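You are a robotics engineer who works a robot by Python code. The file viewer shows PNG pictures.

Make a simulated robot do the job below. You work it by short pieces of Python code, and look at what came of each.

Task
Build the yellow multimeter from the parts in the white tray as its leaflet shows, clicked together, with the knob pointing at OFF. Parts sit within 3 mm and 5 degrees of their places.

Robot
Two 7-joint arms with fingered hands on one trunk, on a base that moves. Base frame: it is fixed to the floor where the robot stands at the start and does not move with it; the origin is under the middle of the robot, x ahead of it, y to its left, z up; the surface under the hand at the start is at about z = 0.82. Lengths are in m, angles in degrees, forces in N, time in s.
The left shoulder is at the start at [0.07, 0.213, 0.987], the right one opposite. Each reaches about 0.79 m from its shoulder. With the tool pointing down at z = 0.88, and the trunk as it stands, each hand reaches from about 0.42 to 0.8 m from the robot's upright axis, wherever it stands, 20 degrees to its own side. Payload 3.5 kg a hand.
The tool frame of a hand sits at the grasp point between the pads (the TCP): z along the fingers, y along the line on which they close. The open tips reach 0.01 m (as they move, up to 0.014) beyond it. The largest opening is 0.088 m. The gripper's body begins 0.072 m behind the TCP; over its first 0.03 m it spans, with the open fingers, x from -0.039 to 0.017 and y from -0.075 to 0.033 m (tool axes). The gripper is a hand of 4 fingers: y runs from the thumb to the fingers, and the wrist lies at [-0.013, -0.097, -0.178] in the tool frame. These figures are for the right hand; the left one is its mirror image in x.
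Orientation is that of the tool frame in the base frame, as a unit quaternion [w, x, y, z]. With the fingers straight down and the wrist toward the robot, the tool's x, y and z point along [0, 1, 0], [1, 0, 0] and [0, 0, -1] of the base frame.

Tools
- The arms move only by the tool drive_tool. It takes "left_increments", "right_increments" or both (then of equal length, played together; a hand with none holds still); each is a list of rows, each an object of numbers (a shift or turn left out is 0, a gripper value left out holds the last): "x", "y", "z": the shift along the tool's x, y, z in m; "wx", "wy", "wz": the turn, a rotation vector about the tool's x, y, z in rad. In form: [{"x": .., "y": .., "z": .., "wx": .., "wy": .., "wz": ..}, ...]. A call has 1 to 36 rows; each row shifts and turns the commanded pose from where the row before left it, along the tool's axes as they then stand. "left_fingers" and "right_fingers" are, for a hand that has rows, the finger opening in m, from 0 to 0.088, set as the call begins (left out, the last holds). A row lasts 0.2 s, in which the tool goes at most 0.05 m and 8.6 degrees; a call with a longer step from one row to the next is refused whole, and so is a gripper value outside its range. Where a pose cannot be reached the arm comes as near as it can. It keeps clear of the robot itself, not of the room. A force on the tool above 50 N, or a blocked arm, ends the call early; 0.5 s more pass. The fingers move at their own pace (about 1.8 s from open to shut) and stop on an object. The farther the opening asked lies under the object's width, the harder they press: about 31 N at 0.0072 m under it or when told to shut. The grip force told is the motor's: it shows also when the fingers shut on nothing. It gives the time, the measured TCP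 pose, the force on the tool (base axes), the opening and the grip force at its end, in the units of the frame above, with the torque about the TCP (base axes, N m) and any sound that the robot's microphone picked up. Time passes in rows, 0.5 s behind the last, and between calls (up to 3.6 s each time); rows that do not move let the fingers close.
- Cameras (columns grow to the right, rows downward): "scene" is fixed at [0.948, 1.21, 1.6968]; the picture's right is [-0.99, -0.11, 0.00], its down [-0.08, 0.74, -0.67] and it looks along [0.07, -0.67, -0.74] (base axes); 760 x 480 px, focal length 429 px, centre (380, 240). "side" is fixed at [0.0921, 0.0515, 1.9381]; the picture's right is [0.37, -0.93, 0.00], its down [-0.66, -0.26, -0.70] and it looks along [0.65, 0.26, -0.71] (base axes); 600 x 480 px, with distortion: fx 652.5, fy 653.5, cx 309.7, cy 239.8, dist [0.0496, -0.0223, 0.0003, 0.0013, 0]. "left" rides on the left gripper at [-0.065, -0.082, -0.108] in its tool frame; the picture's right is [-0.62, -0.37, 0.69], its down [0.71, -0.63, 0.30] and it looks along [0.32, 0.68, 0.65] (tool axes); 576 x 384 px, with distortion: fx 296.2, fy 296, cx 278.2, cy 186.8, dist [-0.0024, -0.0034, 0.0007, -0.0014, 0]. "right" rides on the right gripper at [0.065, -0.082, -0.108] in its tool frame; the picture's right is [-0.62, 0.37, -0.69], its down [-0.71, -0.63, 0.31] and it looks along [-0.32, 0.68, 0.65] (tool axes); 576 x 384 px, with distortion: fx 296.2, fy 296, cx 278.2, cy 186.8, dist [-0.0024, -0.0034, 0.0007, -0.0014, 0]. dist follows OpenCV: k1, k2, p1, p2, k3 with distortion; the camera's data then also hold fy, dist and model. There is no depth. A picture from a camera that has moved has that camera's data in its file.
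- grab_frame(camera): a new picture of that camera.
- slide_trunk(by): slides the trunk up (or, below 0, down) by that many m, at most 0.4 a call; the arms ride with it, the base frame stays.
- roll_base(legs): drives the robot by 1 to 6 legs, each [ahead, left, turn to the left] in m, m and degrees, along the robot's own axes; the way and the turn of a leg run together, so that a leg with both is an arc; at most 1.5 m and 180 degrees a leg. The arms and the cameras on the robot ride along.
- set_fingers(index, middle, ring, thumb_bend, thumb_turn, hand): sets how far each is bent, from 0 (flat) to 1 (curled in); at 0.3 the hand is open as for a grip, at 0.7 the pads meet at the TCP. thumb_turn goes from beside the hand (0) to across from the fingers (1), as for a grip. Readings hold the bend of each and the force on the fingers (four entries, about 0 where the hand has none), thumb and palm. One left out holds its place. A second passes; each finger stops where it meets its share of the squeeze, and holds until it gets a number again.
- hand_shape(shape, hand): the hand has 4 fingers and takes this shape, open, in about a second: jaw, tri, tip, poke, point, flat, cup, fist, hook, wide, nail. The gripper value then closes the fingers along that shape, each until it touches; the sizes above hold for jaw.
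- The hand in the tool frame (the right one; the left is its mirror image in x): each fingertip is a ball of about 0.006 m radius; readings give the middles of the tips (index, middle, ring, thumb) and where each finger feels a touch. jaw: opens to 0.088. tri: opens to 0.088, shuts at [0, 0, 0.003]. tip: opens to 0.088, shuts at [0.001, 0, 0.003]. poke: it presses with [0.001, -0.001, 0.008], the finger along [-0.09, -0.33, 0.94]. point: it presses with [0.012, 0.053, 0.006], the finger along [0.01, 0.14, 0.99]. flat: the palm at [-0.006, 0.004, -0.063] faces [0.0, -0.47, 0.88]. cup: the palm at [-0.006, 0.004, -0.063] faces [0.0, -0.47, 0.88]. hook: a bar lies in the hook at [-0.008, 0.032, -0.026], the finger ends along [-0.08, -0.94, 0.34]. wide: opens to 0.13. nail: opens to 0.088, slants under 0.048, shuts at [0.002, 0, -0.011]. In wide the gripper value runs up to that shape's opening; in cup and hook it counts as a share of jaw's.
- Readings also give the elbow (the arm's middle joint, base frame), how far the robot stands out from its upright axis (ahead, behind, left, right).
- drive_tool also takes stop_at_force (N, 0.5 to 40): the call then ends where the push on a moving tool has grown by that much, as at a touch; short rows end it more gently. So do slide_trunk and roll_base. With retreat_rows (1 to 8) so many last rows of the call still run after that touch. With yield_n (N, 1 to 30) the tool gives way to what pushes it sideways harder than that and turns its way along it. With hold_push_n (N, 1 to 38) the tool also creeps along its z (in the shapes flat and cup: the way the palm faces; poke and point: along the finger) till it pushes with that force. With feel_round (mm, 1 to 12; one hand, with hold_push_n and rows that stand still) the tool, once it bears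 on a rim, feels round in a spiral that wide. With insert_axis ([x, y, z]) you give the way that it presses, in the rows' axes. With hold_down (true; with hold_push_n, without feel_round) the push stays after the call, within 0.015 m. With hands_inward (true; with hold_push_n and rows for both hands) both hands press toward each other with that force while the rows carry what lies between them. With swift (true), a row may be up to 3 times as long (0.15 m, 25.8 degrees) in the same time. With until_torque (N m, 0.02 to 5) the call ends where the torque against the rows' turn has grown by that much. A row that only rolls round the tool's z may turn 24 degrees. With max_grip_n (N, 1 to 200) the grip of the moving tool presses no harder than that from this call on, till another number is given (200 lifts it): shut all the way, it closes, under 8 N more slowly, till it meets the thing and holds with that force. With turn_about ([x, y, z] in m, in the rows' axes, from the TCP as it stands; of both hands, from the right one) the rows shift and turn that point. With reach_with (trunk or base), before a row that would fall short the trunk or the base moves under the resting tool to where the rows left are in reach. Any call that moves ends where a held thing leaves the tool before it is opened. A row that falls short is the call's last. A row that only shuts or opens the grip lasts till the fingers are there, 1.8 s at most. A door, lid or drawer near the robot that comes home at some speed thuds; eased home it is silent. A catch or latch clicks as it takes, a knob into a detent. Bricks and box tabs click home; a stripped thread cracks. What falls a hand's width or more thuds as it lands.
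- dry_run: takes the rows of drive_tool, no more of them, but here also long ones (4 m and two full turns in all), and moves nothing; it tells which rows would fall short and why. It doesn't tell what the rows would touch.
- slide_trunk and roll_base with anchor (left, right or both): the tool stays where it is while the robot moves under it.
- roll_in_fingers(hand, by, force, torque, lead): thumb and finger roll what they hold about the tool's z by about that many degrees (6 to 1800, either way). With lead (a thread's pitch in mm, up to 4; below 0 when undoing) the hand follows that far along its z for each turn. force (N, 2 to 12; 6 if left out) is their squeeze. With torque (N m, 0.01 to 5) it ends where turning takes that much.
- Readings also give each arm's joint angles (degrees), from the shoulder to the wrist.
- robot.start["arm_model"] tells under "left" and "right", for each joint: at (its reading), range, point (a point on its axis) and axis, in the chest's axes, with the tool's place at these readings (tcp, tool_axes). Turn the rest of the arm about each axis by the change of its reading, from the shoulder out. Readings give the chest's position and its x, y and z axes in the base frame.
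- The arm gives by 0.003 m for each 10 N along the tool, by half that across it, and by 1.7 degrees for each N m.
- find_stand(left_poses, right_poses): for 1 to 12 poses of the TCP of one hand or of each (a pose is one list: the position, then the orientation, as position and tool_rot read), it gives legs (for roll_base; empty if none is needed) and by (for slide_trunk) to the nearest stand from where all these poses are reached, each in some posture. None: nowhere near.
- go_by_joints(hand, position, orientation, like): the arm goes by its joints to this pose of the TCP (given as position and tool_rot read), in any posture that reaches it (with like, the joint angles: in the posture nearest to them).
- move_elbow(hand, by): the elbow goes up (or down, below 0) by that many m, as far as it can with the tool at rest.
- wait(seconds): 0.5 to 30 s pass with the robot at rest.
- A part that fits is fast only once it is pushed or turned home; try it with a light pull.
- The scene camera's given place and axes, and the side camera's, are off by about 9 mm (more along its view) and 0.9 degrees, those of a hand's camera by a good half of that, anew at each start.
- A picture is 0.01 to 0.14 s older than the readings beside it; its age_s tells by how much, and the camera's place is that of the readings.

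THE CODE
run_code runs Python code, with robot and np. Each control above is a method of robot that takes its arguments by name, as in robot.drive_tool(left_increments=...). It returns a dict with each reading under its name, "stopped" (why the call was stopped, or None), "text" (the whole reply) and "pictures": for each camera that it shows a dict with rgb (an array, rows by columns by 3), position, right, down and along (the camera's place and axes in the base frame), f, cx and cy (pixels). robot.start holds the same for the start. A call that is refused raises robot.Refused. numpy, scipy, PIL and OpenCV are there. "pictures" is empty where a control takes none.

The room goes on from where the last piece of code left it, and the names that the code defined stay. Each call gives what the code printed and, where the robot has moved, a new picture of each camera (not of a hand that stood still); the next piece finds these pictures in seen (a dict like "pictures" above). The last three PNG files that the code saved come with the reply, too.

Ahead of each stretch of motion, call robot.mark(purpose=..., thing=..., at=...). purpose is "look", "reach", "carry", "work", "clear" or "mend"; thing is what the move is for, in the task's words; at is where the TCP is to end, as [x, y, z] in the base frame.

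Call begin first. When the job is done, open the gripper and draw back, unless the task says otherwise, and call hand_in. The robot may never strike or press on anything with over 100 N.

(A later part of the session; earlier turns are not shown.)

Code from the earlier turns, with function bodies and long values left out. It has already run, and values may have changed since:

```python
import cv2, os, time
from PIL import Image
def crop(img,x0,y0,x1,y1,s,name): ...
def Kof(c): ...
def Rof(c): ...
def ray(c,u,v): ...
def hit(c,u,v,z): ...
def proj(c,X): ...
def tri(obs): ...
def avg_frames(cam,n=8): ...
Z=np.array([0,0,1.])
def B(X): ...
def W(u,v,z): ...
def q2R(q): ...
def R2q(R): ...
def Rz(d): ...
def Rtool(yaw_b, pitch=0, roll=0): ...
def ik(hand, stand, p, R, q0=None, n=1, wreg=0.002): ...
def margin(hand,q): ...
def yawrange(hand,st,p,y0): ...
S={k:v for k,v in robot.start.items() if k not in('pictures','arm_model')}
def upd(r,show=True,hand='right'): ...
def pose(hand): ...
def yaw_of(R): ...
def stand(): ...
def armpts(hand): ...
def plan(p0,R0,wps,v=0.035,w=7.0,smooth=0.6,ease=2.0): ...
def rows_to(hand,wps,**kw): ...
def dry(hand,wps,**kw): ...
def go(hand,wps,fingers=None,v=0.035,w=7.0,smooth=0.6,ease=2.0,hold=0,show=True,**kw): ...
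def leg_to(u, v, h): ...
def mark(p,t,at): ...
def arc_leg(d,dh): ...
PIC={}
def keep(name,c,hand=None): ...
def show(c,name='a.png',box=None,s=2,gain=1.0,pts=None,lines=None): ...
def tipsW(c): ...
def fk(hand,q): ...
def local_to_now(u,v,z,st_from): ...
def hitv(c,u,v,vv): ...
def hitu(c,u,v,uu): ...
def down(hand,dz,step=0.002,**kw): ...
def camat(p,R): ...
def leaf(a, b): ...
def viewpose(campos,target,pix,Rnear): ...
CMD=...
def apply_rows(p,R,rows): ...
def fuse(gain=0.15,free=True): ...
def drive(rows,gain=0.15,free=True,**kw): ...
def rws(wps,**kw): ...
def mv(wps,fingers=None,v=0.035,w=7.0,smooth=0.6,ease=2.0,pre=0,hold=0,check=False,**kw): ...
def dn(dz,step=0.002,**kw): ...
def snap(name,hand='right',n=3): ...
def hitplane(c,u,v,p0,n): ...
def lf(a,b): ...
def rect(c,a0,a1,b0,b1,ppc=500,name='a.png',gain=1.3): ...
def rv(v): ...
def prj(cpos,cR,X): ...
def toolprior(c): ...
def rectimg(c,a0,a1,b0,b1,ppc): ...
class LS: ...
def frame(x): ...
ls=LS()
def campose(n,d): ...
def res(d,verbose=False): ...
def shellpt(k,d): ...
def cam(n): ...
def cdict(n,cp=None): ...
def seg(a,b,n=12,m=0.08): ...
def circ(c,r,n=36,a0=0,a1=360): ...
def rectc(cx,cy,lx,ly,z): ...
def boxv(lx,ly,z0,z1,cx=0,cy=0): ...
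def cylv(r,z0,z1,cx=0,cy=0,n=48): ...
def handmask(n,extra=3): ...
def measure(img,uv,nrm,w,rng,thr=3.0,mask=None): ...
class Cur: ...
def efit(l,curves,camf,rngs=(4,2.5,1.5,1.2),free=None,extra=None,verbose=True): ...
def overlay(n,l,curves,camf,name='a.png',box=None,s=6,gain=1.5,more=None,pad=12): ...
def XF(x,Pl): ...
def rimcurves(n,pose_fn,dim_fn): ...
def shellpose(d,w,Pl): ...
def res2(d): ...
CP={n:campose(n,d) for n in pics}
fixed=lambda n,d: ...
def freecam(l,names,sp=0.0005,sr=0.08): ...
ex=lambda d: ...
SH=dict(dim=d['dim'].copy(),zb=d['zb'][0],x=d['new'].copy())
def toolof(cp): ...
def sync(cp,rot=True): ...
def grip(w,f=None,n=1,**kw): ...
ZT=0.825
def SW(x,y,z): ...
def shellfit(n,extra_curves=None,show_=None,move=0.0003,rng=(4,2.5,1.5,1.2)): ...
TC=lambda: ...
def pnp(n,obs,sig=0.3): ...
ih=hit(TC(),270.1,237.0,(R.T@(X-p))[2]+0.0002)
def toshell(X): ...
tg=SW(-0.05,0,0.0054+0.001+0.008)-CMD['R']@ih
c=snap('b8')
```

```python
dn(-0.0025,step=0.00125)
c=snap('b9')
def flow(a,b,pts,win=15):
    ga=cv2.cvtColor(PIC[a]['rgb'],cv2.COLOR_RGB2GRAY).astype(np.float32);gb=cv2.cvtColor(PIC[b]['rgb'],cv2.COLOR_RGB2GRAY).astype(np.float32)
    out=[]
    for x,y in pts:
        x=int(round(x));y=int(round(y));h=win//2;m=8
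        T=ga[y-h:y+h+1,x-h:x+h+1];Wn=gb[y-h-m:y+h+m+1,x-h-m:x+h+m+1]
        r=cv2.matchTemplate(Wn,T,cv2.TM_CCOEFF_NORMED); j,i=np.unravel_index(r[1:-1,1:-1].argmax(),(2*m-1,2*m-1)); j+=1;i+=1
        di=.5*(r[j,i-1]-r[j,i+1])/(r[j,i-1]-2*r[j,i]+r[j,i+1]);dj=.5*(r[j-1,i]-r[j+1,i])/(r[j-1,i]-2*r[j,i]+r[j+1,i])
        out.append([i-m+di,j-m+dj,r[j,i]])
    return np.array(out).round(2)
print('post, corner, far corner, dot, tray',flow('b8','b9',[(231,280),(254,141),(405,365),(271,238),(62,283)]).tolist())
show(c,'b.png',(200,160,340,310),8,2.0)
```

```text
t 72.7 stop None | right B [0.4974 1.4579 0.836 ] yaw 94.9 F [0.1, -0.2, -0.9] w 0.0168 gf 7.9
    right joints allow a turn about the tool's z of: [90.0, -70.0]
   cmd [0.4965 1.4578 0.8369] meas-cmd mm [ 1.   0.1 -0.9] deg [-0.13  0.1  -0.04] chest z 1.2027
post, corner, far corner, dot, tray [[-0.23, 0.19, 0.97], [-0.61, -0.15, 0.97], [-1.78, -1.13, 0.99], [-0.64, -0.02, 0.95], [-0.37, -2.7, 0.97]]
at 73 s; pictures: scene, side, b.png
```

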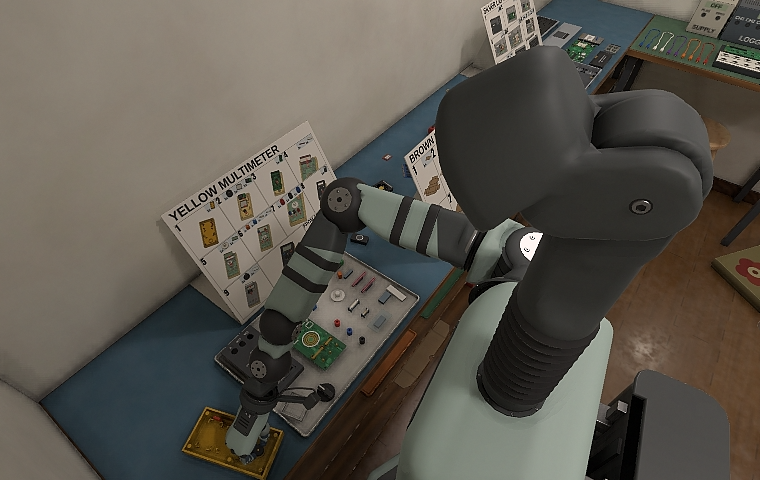

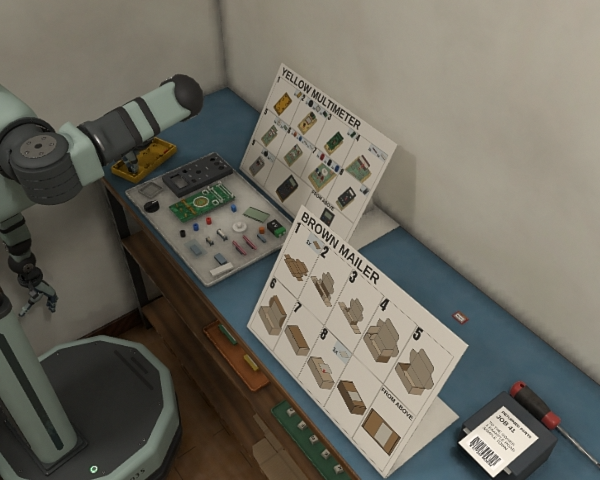

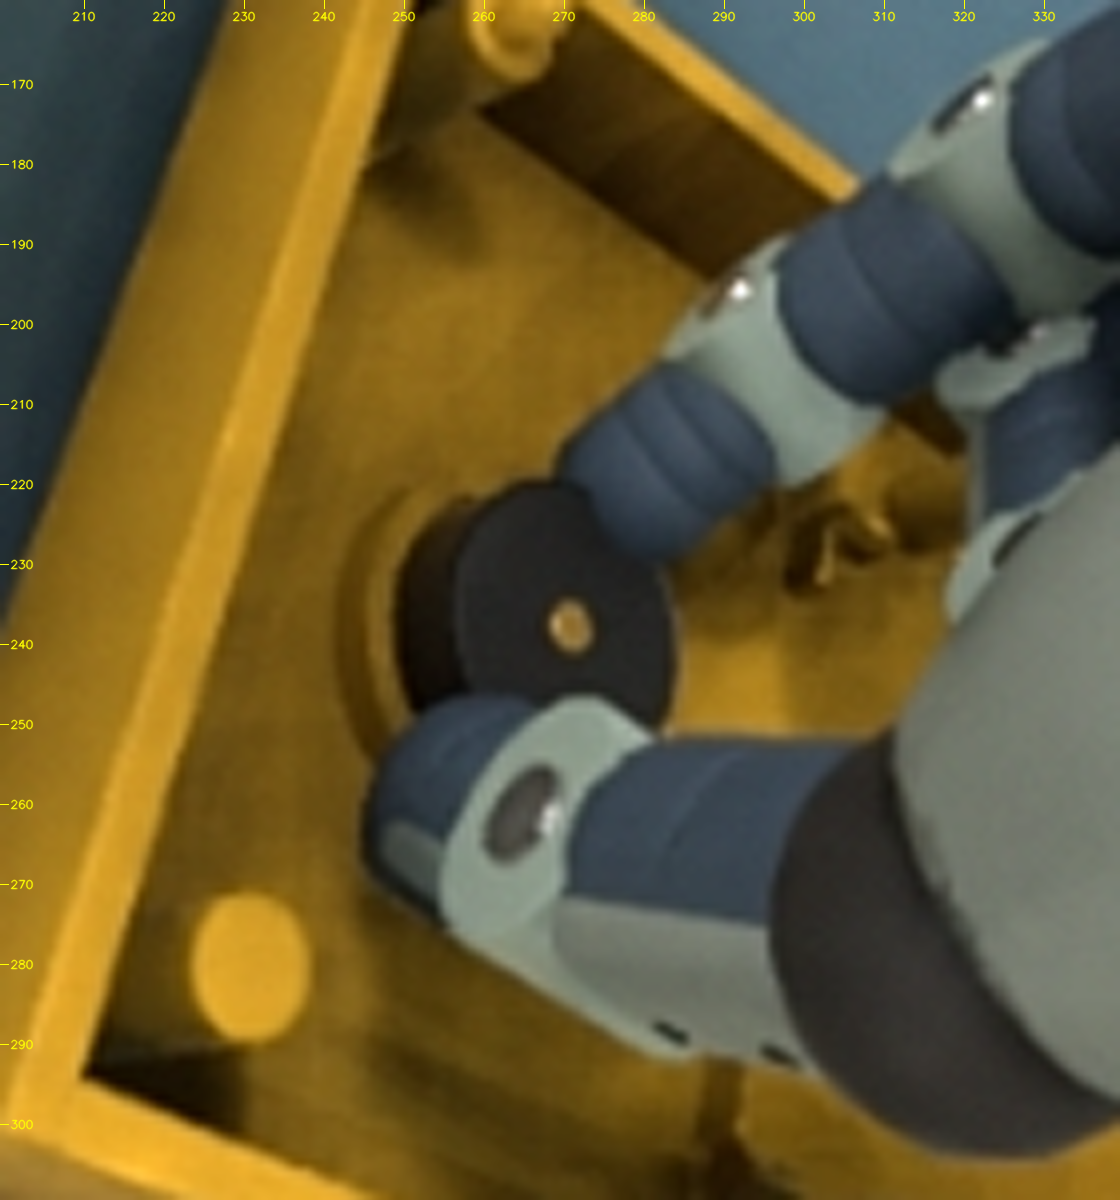

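```python
mark('clear','buzzer',CMD['p']+0.04*Z)
dn(0.002,step=0.001)
mv([(CMD['p']+0.04*Z,CMD['R'])],fingers=0.032,v=0.015,pre=2)
c=snap('b10'); l,cs=shellfit('b10',show_='c.png',move=0.001); sync(CP['b10'])
def topview(n,x,lx,ly,z,name='a.png',ppm=8,gain=1.6,grid=0.01,lines=None):
    # straightened view from above in frame x (u,v,z,yaw): picture up = +x, left = +y
    xs=np.arange(lx[1],lx[0],-1e-3/ppm); ys=np.arange(ly[1],ly[0],-1e-3/ppm); xx,yy=np.meshgrid(xs,ys,indexing='ij')
    uv=prj(*cam(n),XF(x,np.stack([xx,yy,0*xx+z],-1).reshape(-1,3))).reshape(*xx.shape,2).astype(np.float32)
    im=np.clip(cv2.remap(np.asarray(PIC[n]['rgb']),uv[...,0],uv[...,1],cv2.INTER_CUBIC)*gain,0,255).astype(np.uint8)
    f=lambda a,b:(int(round((ly[1]-b)*1e3*ppm)),int(round((lx[1]-a)*1e3*ppm)))
    for a in np.arange(np.ceil(lx[0]/grid)*grid,lx[1],grid):
        cv2.putText(im,'%d'%round(a*1e3),(2,f(a,0)[1]+4),0,0.42,(0,255,255),1,cv2.LINE_AA)
        for b in np.arange(np.ceil(ly[0]/grid)*grid,ly[1],grid): cv2.drawMarker(im,f(a,b),(0,255,255),cv2.MARKER_CROSS,5,1)
    for b in np.arange(np.ceil(ly[0]/grid)*grid,ly[1],grid): cv2.putText(im,'%d'%round(b*1e3),(f(0,b)[0]-10,12),0,0.42,(0,255,255),1,cv2.LINE_AA)
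    if lines:
        for L in lines:
            for i in range(len(L)-1): cv2.line(im,f(*L[i][:2]),f(*L[i+1][:2]),(255,0,255),1,cv2.LINE_AA)
    if name: Image.fromarray(im).save(name)
    return im
xo=[*ls.v['old'][:2],SH['zb'],ls.v['old'][2]]; xn=[*ls.v['new'][:2],SH['zb'],ls.v['new'][2]]
ims=[topview(n,x,(-0.03,0.085),(-0.043,0.043),0.0055,None,8,1.5) for n,x in(('r3',xo),('s1',xn),('s2',xn))]
Image.fromarray(np.hstack(ims)).save('a.png')
topview('s2',[0,0,0,0],(0.45,0.58),(1.30,1.41),0.830,'b.png',9,1.6)
```

```text
t 73.3 stop None | right B [0.4971 1.4576 0.8348] yaw 94.9 F [-0.7, 0.4, 1.6] w 0.0168 gf 7.9
    right joints allow a turn about the tool's z of: [90.0, -70.0]
   cmd [0.4965 1.4578 0.8349] meas-cmd mm [ 0.7 -0.2 -0.1] deg [-0.13  0.1  -0.04] chest z 1.2028
t 76.2 stop None | right B [0.498  1.4574 0.8744] yaw 94.9 F [-1.0, 1.2, -0.2] w 0.0328 gf 0.0
    right joints allow a turn about the tool's z of: [80.0, -80.0]
   cmd [0.4965 1.4578 0.8749] meas-cmd mm [ 1.6 -0.4 -0.5] deg [ 0.01  0.03 -0.04] chest z 1.2027
  fit b10 n 113 med|e| 0.09 rms 0.15
   shell [0.5431 1.4742 0.3629] moved mm [0.75 0.03 0.18] cam sd [0.51 0.52 0.15]
   sync mm [ 0.9  -0.26 -0.45] deg [ 0.02 -0.02  0.01]
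at 76 s; pictures: scene, right, side, c.png, b.png
```

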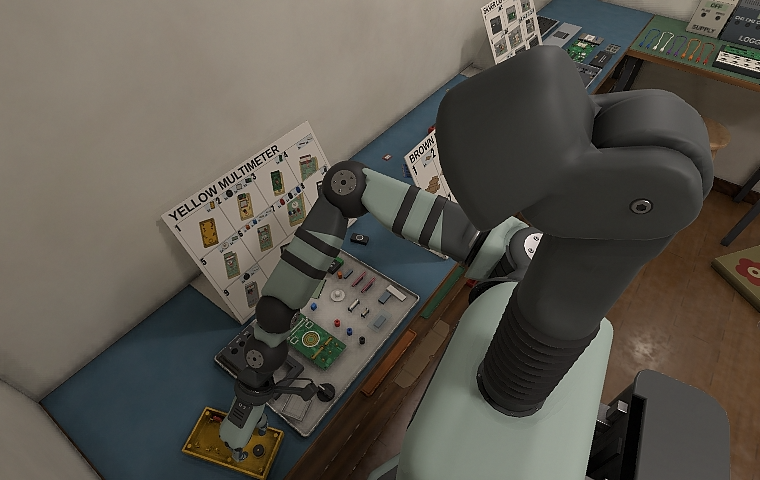

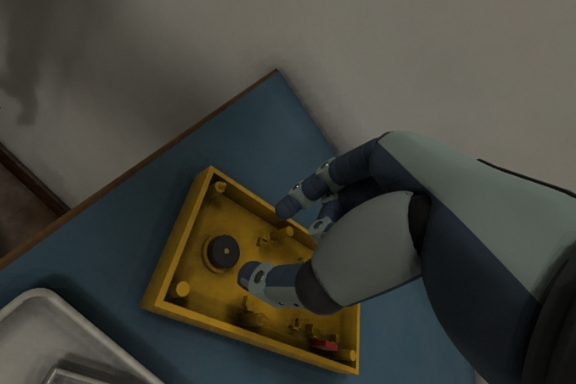

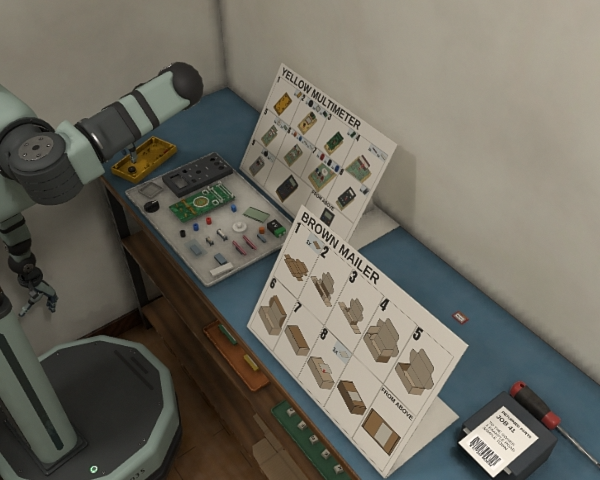

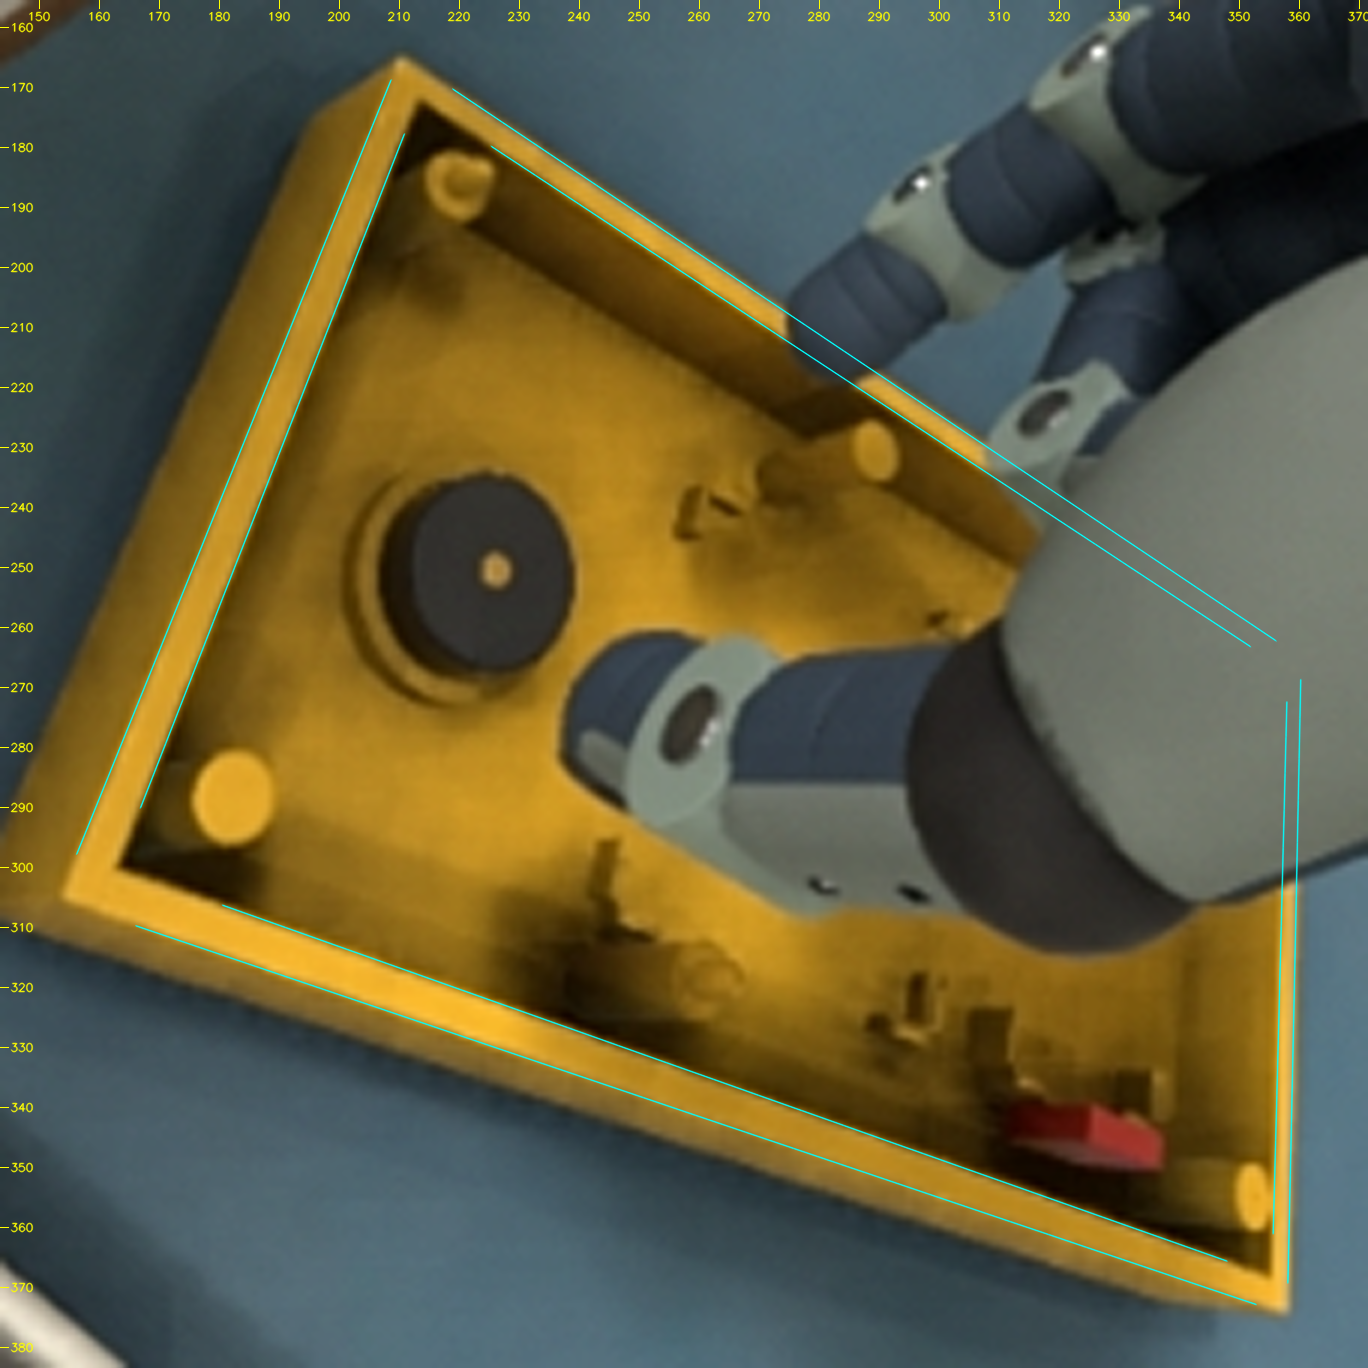

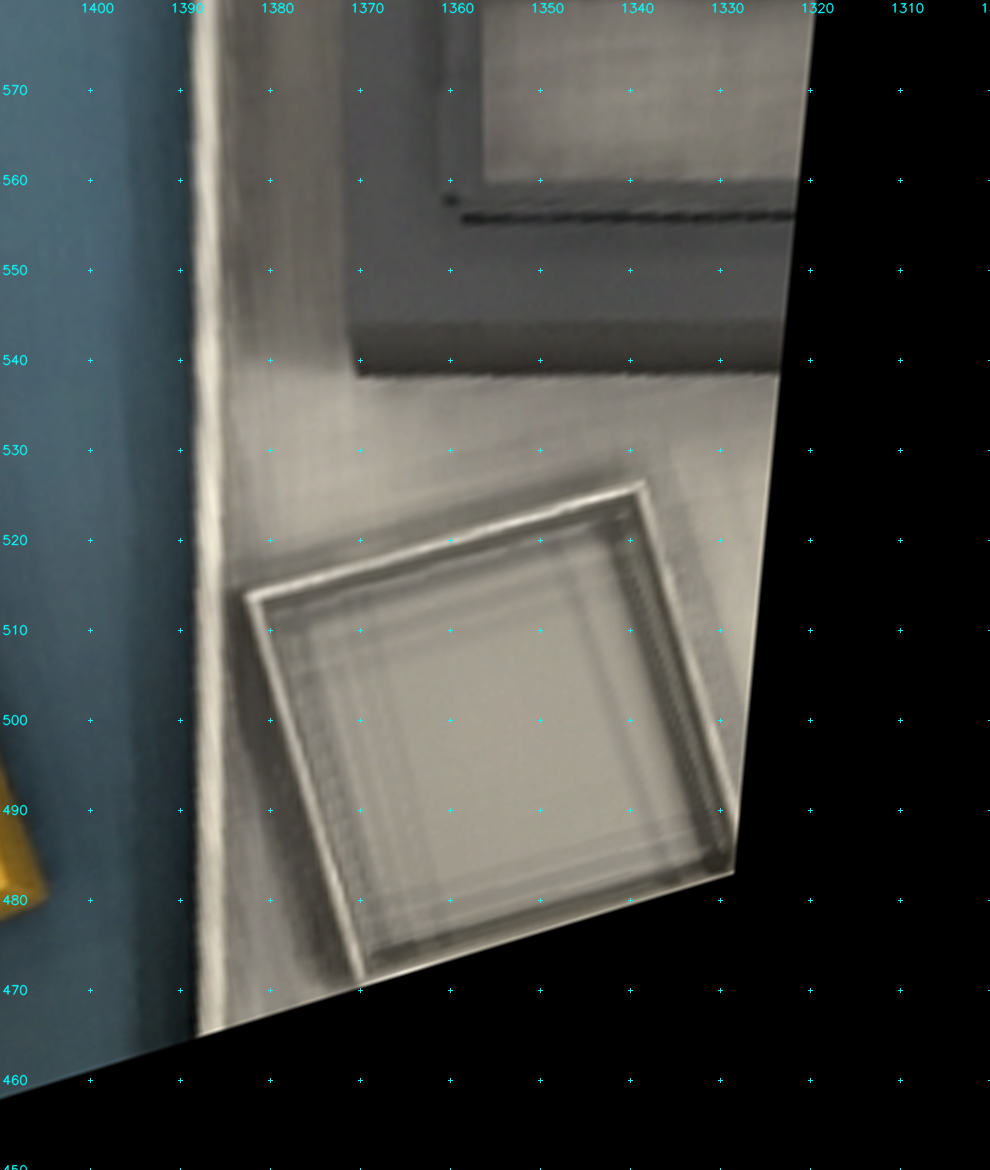

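```python
ims=[topview(n,x,(-0.03,0.08),(-0.036,0.036),0.0057,None,10,1.5) for n,x in(('r3',xo),('s2',xn))]
Image.fromarray(np.hstack(ims)).save('a.png')
xb=[*SH['x'][:2],SH['zb'],SH['x'][2]]
ims=[topview(n,x,(-0.03,0.08),(-0.036,0.036),0.0057,None,10,1.7) for n,x in(('s1',xn),('t1',xn))]
Image.fromarray(np.hstack(ims)).save('b.png')
show(PIC['b4'],'c.png',(255,0,345,70),12,2)
```

```text
at 76 s; pictures: a.png, b.png, c.png
```

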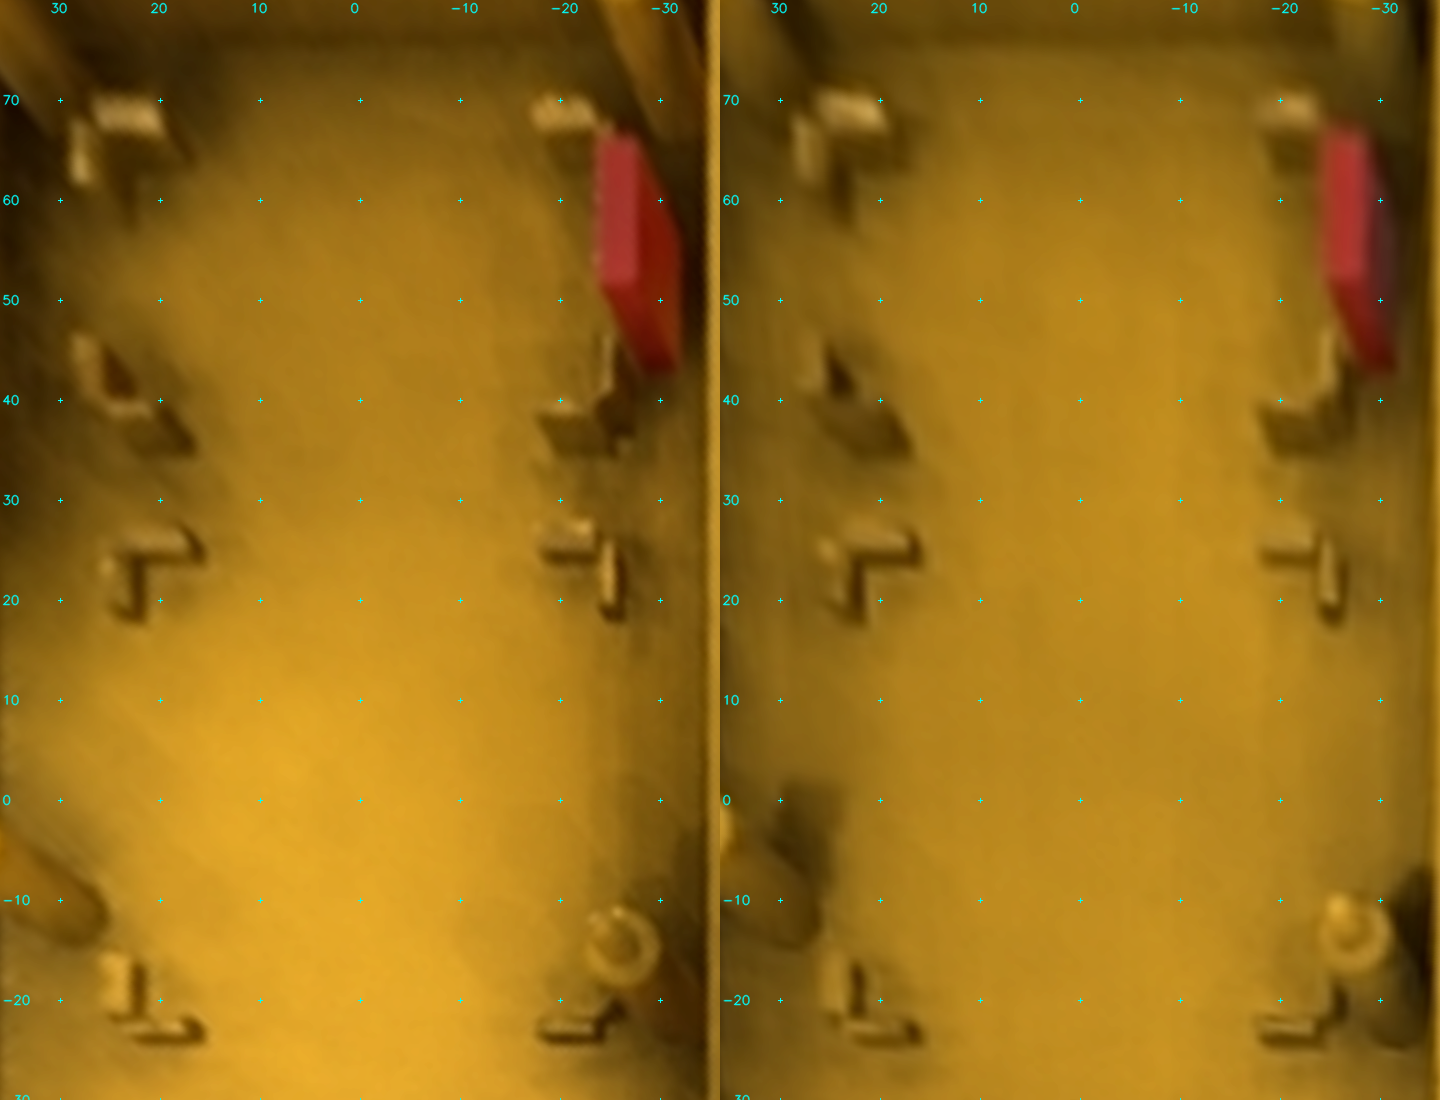

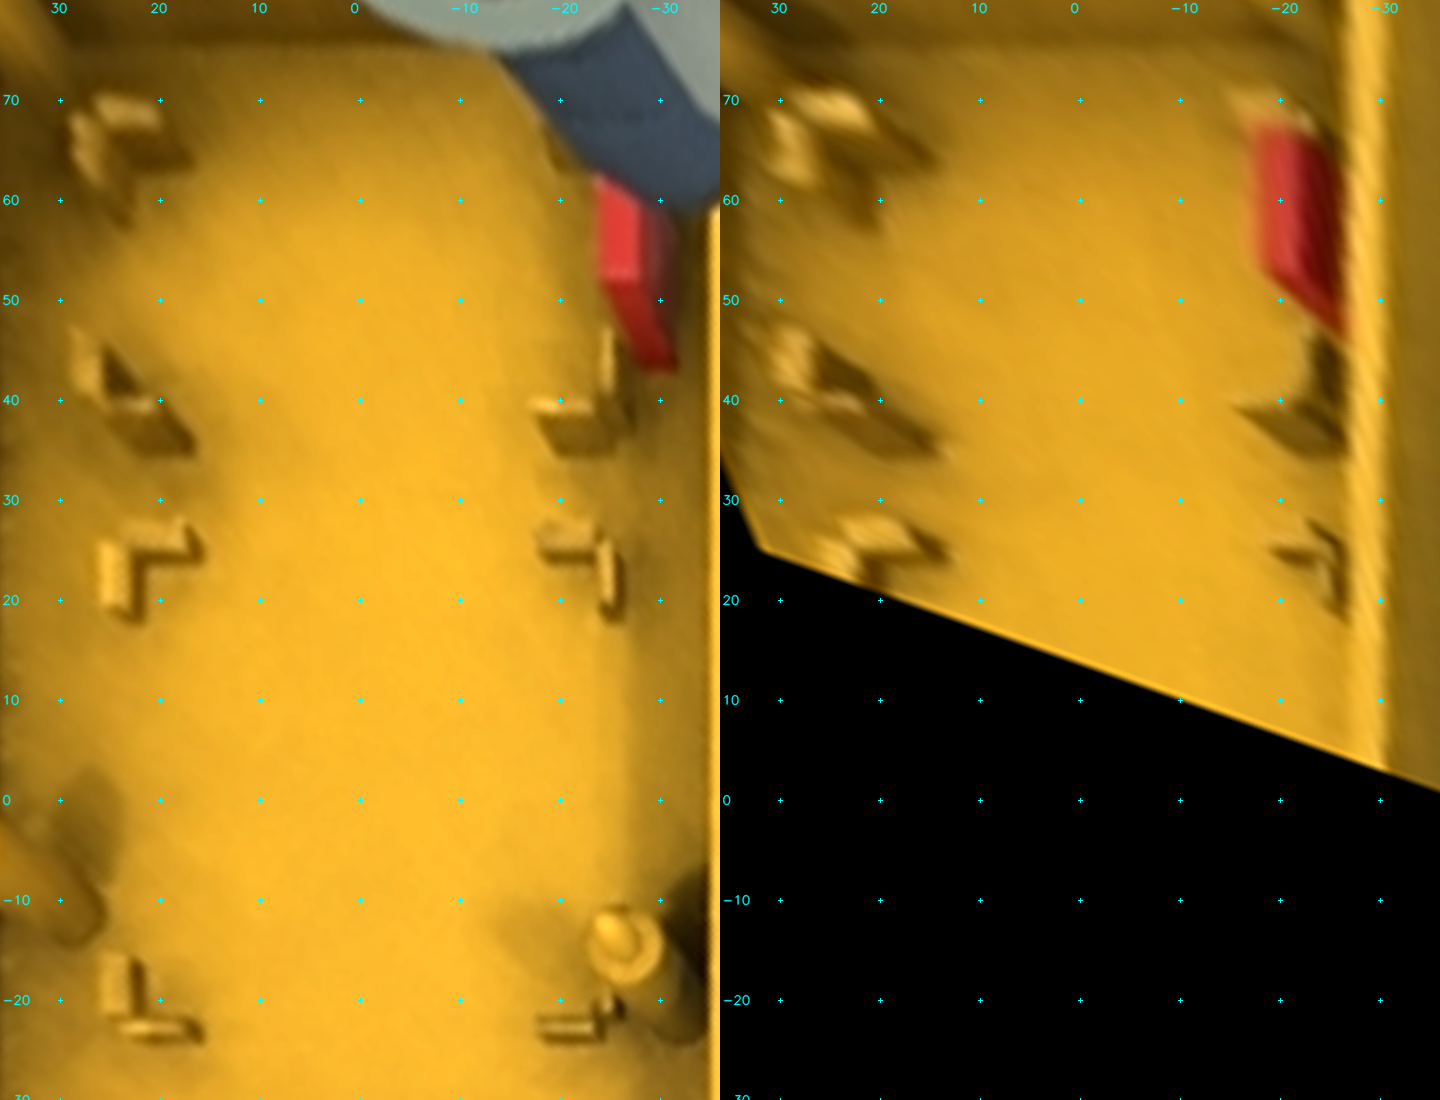

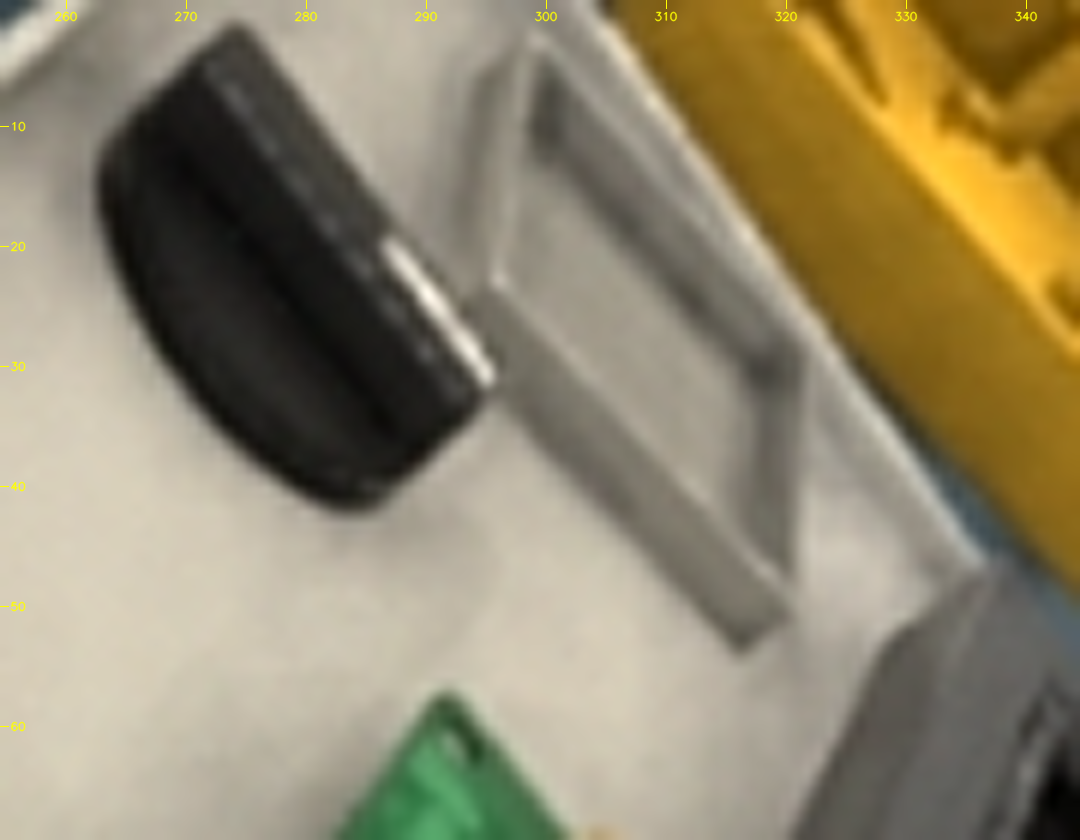

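```python
mark('reach','shield',W(0.498,1.354,0.834))
mv([(W(0.50,1.41,0.882),Rtool(55)),(W(0.498,1.354,0.862),Rtool(15.6))],fingers=0.052,check=True,hold=1)
print(S['right_fingertips'],S['right_joint angles'])
c=snap('h1'); show(c,'a.png',s=2.5,gain=1.4); show(c,'b.png',(160,170,340,330),8,1.5)
```

```text
t 79.3 stop None | right B [0.4974 1.3541 0.8594] yaw 15.6 F [-0.2, -0.3, -1.0] w 0.05 gf 0.1
    right joints allow a turn about the tool's z of: [30.0, -180.0]
   cmd [0.498 1.354 0.862] meas-cmd mm [-0.6  0.1 -2.6] deg [ 0.21 -0.08  0.03] chest z 1.2028
[[0.0, 0.0313, 0.0034], [-0.0075, -0.0031, -0.0406], [-0.0209, -0.0067, -0.0459], [0.0001, -0.0327, 0.0015]] [101.8, -10.1, 54.9, 118.8, 71.4, 38.9, 33.8]
at 79 s; pictures: scene, right, side, a.png, b.png
```

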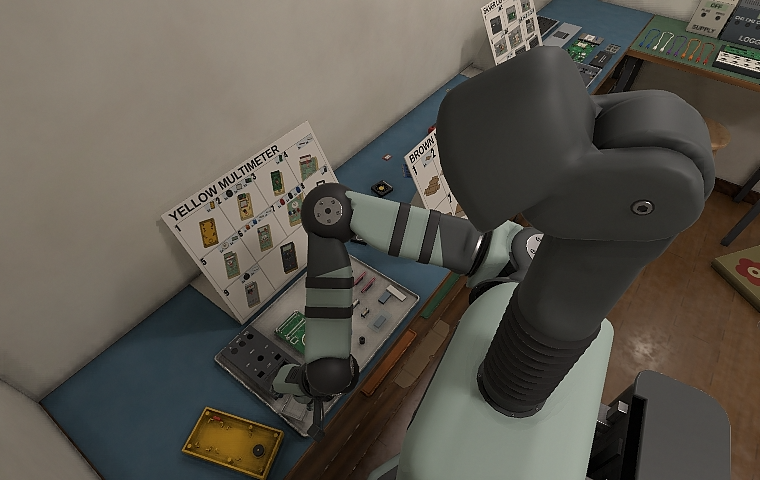

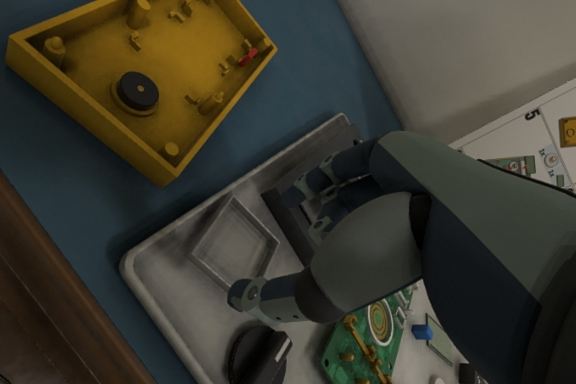

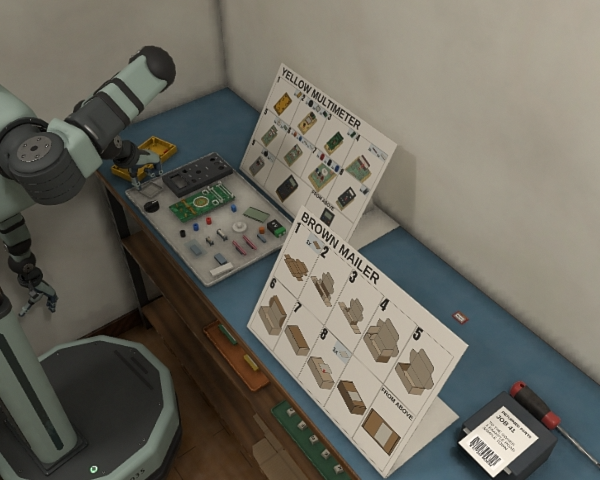

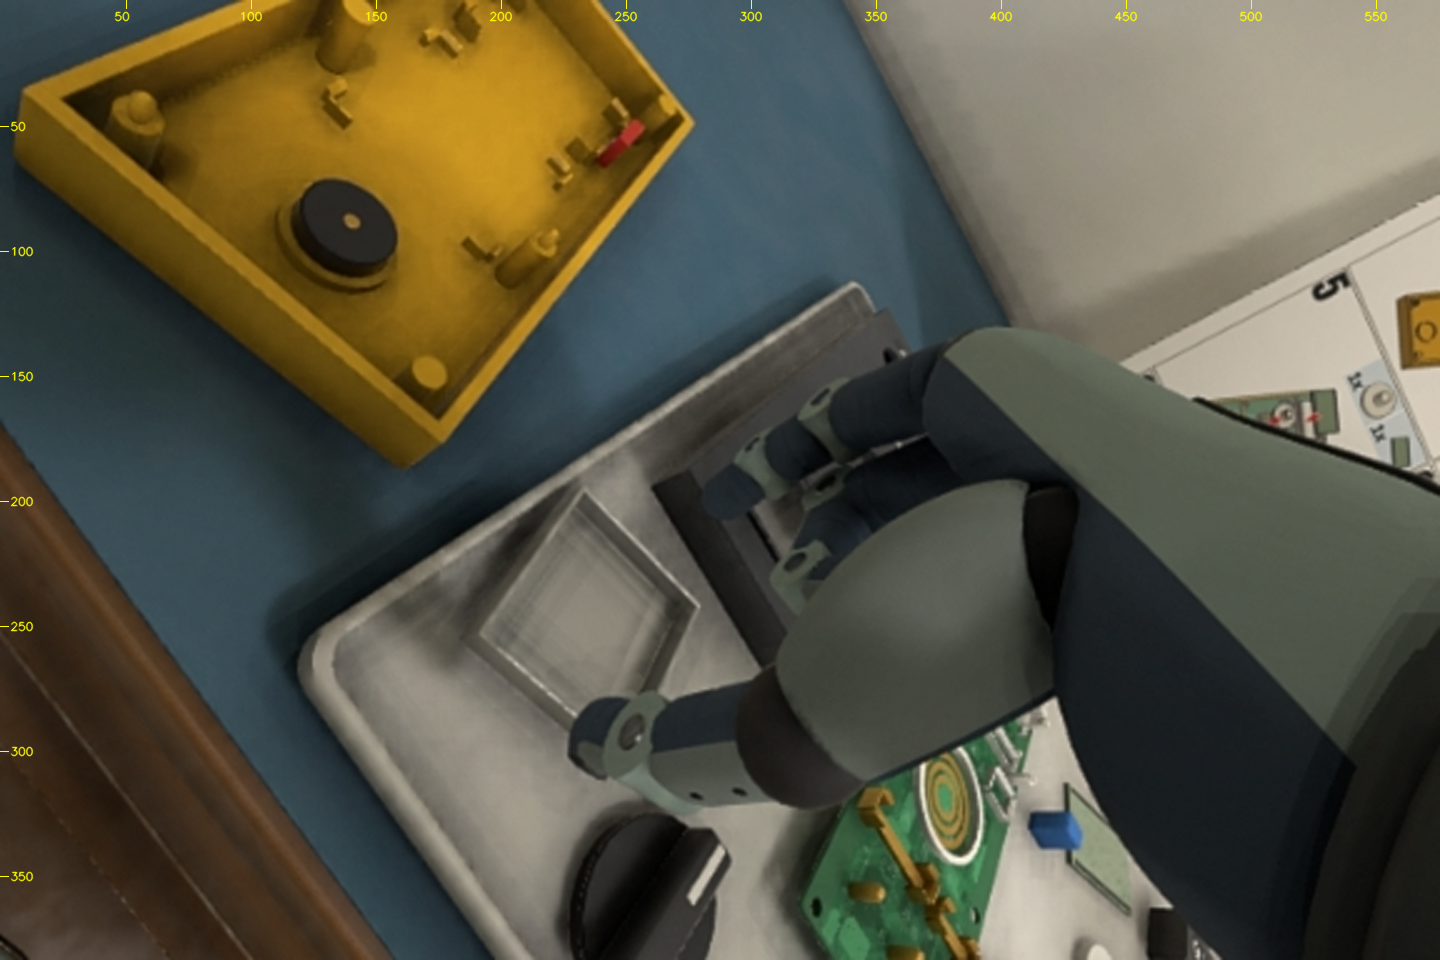

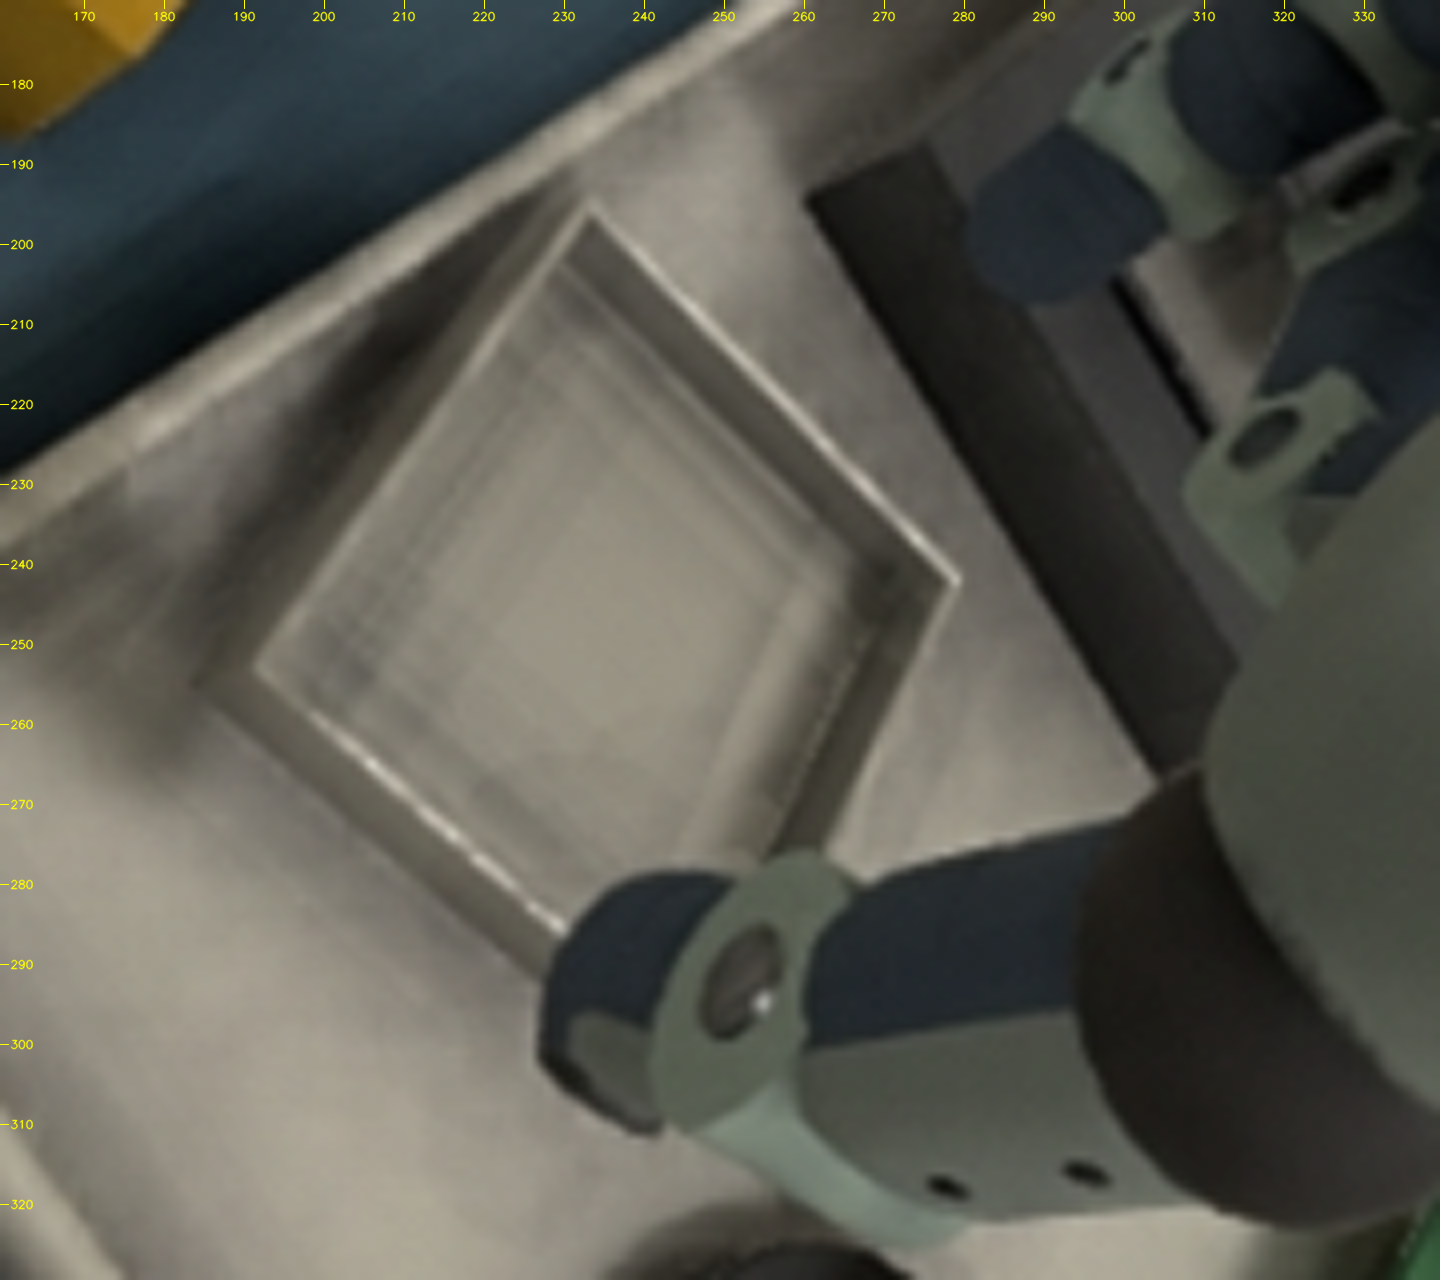

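```python
l,cs=shellfit('h1',move=0.0003,rng=(6,3,1.5,1.2))
l=LS(); l.add('x',[0.498,1.354,ZT,np.radians(15.6)],[.01,.01,.001,.1]); l.add('s',[0.046,0.046,0.006],[.003,.003,.003])
# centre line of the rim (wall about 1 mm)
obs={'h1':{(1,1):(233.2,195.6),(1,-1):(278.7,241.8),(-1,1):(191.8,253)},'s2':{(1,1):(99.3,275.8),(1,-1):(103.3,354.8)}}
cfh=freecam(l,['b4'])
def f(d):
    o=[]
    for n,ob in obs.items():
        X=XF(d['x'],[[k[0]*(d['s'][0]/2-.0005),k[1]*(d['s'][1]/2-.0005),d['s'][2]] for k in ob]); o.append((prj(*cam(n),X)-np.array(list(ob.values()))).ravel()/0.3)
    X=XF(d['x'],[[-d['s'][0]/2,d['s'][1]/2,0],[-d['s'][0]/2,0,0]]); uv=prj(*cam('h1'),X); tg=uv[1]-uv[0]; tg/=np.linalg.norm(tg)
    o.append([np.cross(tg,np.array(q)-uv[0])/0.3 for q in [(190,261),(227,292.3)]])
    X=XF(d['x'],[[d['s'][0]/2,-d['s'][1]/2,0],[d['s'][0]/2,-d['s'][1]/2,d['s'][2]]]); o.append((prj(*cfh('b4',d),X)-[[316.3,54.3],[320.8,50.8]]).ravel()/0.3)
    return np.concatenate(o)
d=l.solve(f); print(d,l.sd,(f(d)*.3).round(1))
SHD=dict(x=d['x'].copy(),s=d['s'].copy())
print('cover corner',B(hit(cdict('h1'),260.3,194.5,ZT)),B(hit(cdict('h1'),303.5,266,ZT)))
X=hit(cdict('h1'),260.3,194.5,ZT); print([ (z,prj(*cam('h1'),X+z*Z).round(1)) for z in (0.014,0.016,0.018)])
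print('buzzer dot',toshell(tri([(cdict('h1'),140.2,88.3),(cdict('b10'),226.2,250.3)])[0])*1e3)
```

```text
fit h1 n 106 med|e| 0.07 rms 0.14
   shell [0.5431 1.4742 0.3632] moved mm [ 0.03 -0.03  0.02] cam sd [0.29 0.3  0.19]
{'x': array([0.4986, 1.3543, 0.8245, 0.278 ]), 's': array([0.0455, 0.0456, 0.007 ]), 'dpb4': array([ 0.0002, -0.0001,  0.0001]), 'drb4': array([ 0.0002, -0.0002, -0.0005])} {'x': array([0.0002, 0.0001, 0.0004, 0.003 ]), 's': array([0.0002, 0.0002, 0.0003]), 'dpb4': array([0.0004, 0.0004, 0.0004]), 'drb4': array([0.0012, 0.0013, 0.0012])} [-0.3 -0.3  0.2  0.7  0.1  0.1  0.   0.2  0.  -0.4  0.2 -0.2  0.1 -0.   0.   0.1]
cover corner [0.5407 1.3708 0.825 ] [0.5409 1.3101 0.825 ]
[(0.014, array([[274.1, 188.3]])), (0.016, array([[276.1, 187.4]])), (0.018, array([[278.2, 186.4]]))]
buzzer dot [-50.2237  -0.0683  11.7492]
at 79 s; pictures: none, as the robot has not moved
```

```python
sync(CP['h1'])
R=Rtool(np.degrees(SHD['x'][3]),-1.5); mid=np.array([0,-0.0007,0.0025])
tg=W(SHD['x'][0],SHD['x'][1],0.8245+0.0061)-R@mid
mark('reach','shield',tg)
mv([(tg,R)],v=0.01,gain=0,hold=1)
c=snap('h2'); l,cs=shellfit('h2',move=0.00001); sync(CP['h2'])
T=np.array(S['right_fingertips'])[[0,3]]@CMD['R'].T+CMD['p']; p_,R_=frame(SHD['x']); print('tips in shield frame',((T-p_)@R_*1e3).round(1))
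show(c,'b.png',(180,160,360,320),8,1.5)
```

```text
sync mm [-0.17  0.86 -0.85] deg [ 0.13 -0.02  0.02]
t 80.8 stop None | right B [0.5004 1.3535 0.8347] yaw 15.8 F [0.2, -0.2, 1.3] w 0.0503 gf 0.1
    right joints allow a turn about the tool's z of: [30.0, -170.0]
   cmd [0.4992 1.3545 0.8331] meas-cmd mm [ 1.3 -1.   1.6] deg [-0.21 -0.24 -0.15] chest z 1.2028
  fit h2 n 80 med|e| 0.08 rms 0.14
   shell [0.5431 1.4742 0.3632] moved mm [ 0.  0. -0.] cam sd [0.29 0.12 0.33]
   sync mm [ 0.97 -0.88  1.62] deg [-0.24 -0.22 -0.01]
tips in shield frame [[ 32.7  -1.1   7.8]
 [-31.3  -1.    7.8]]
at 81 s; pictures: scene, right, side, b.png
```

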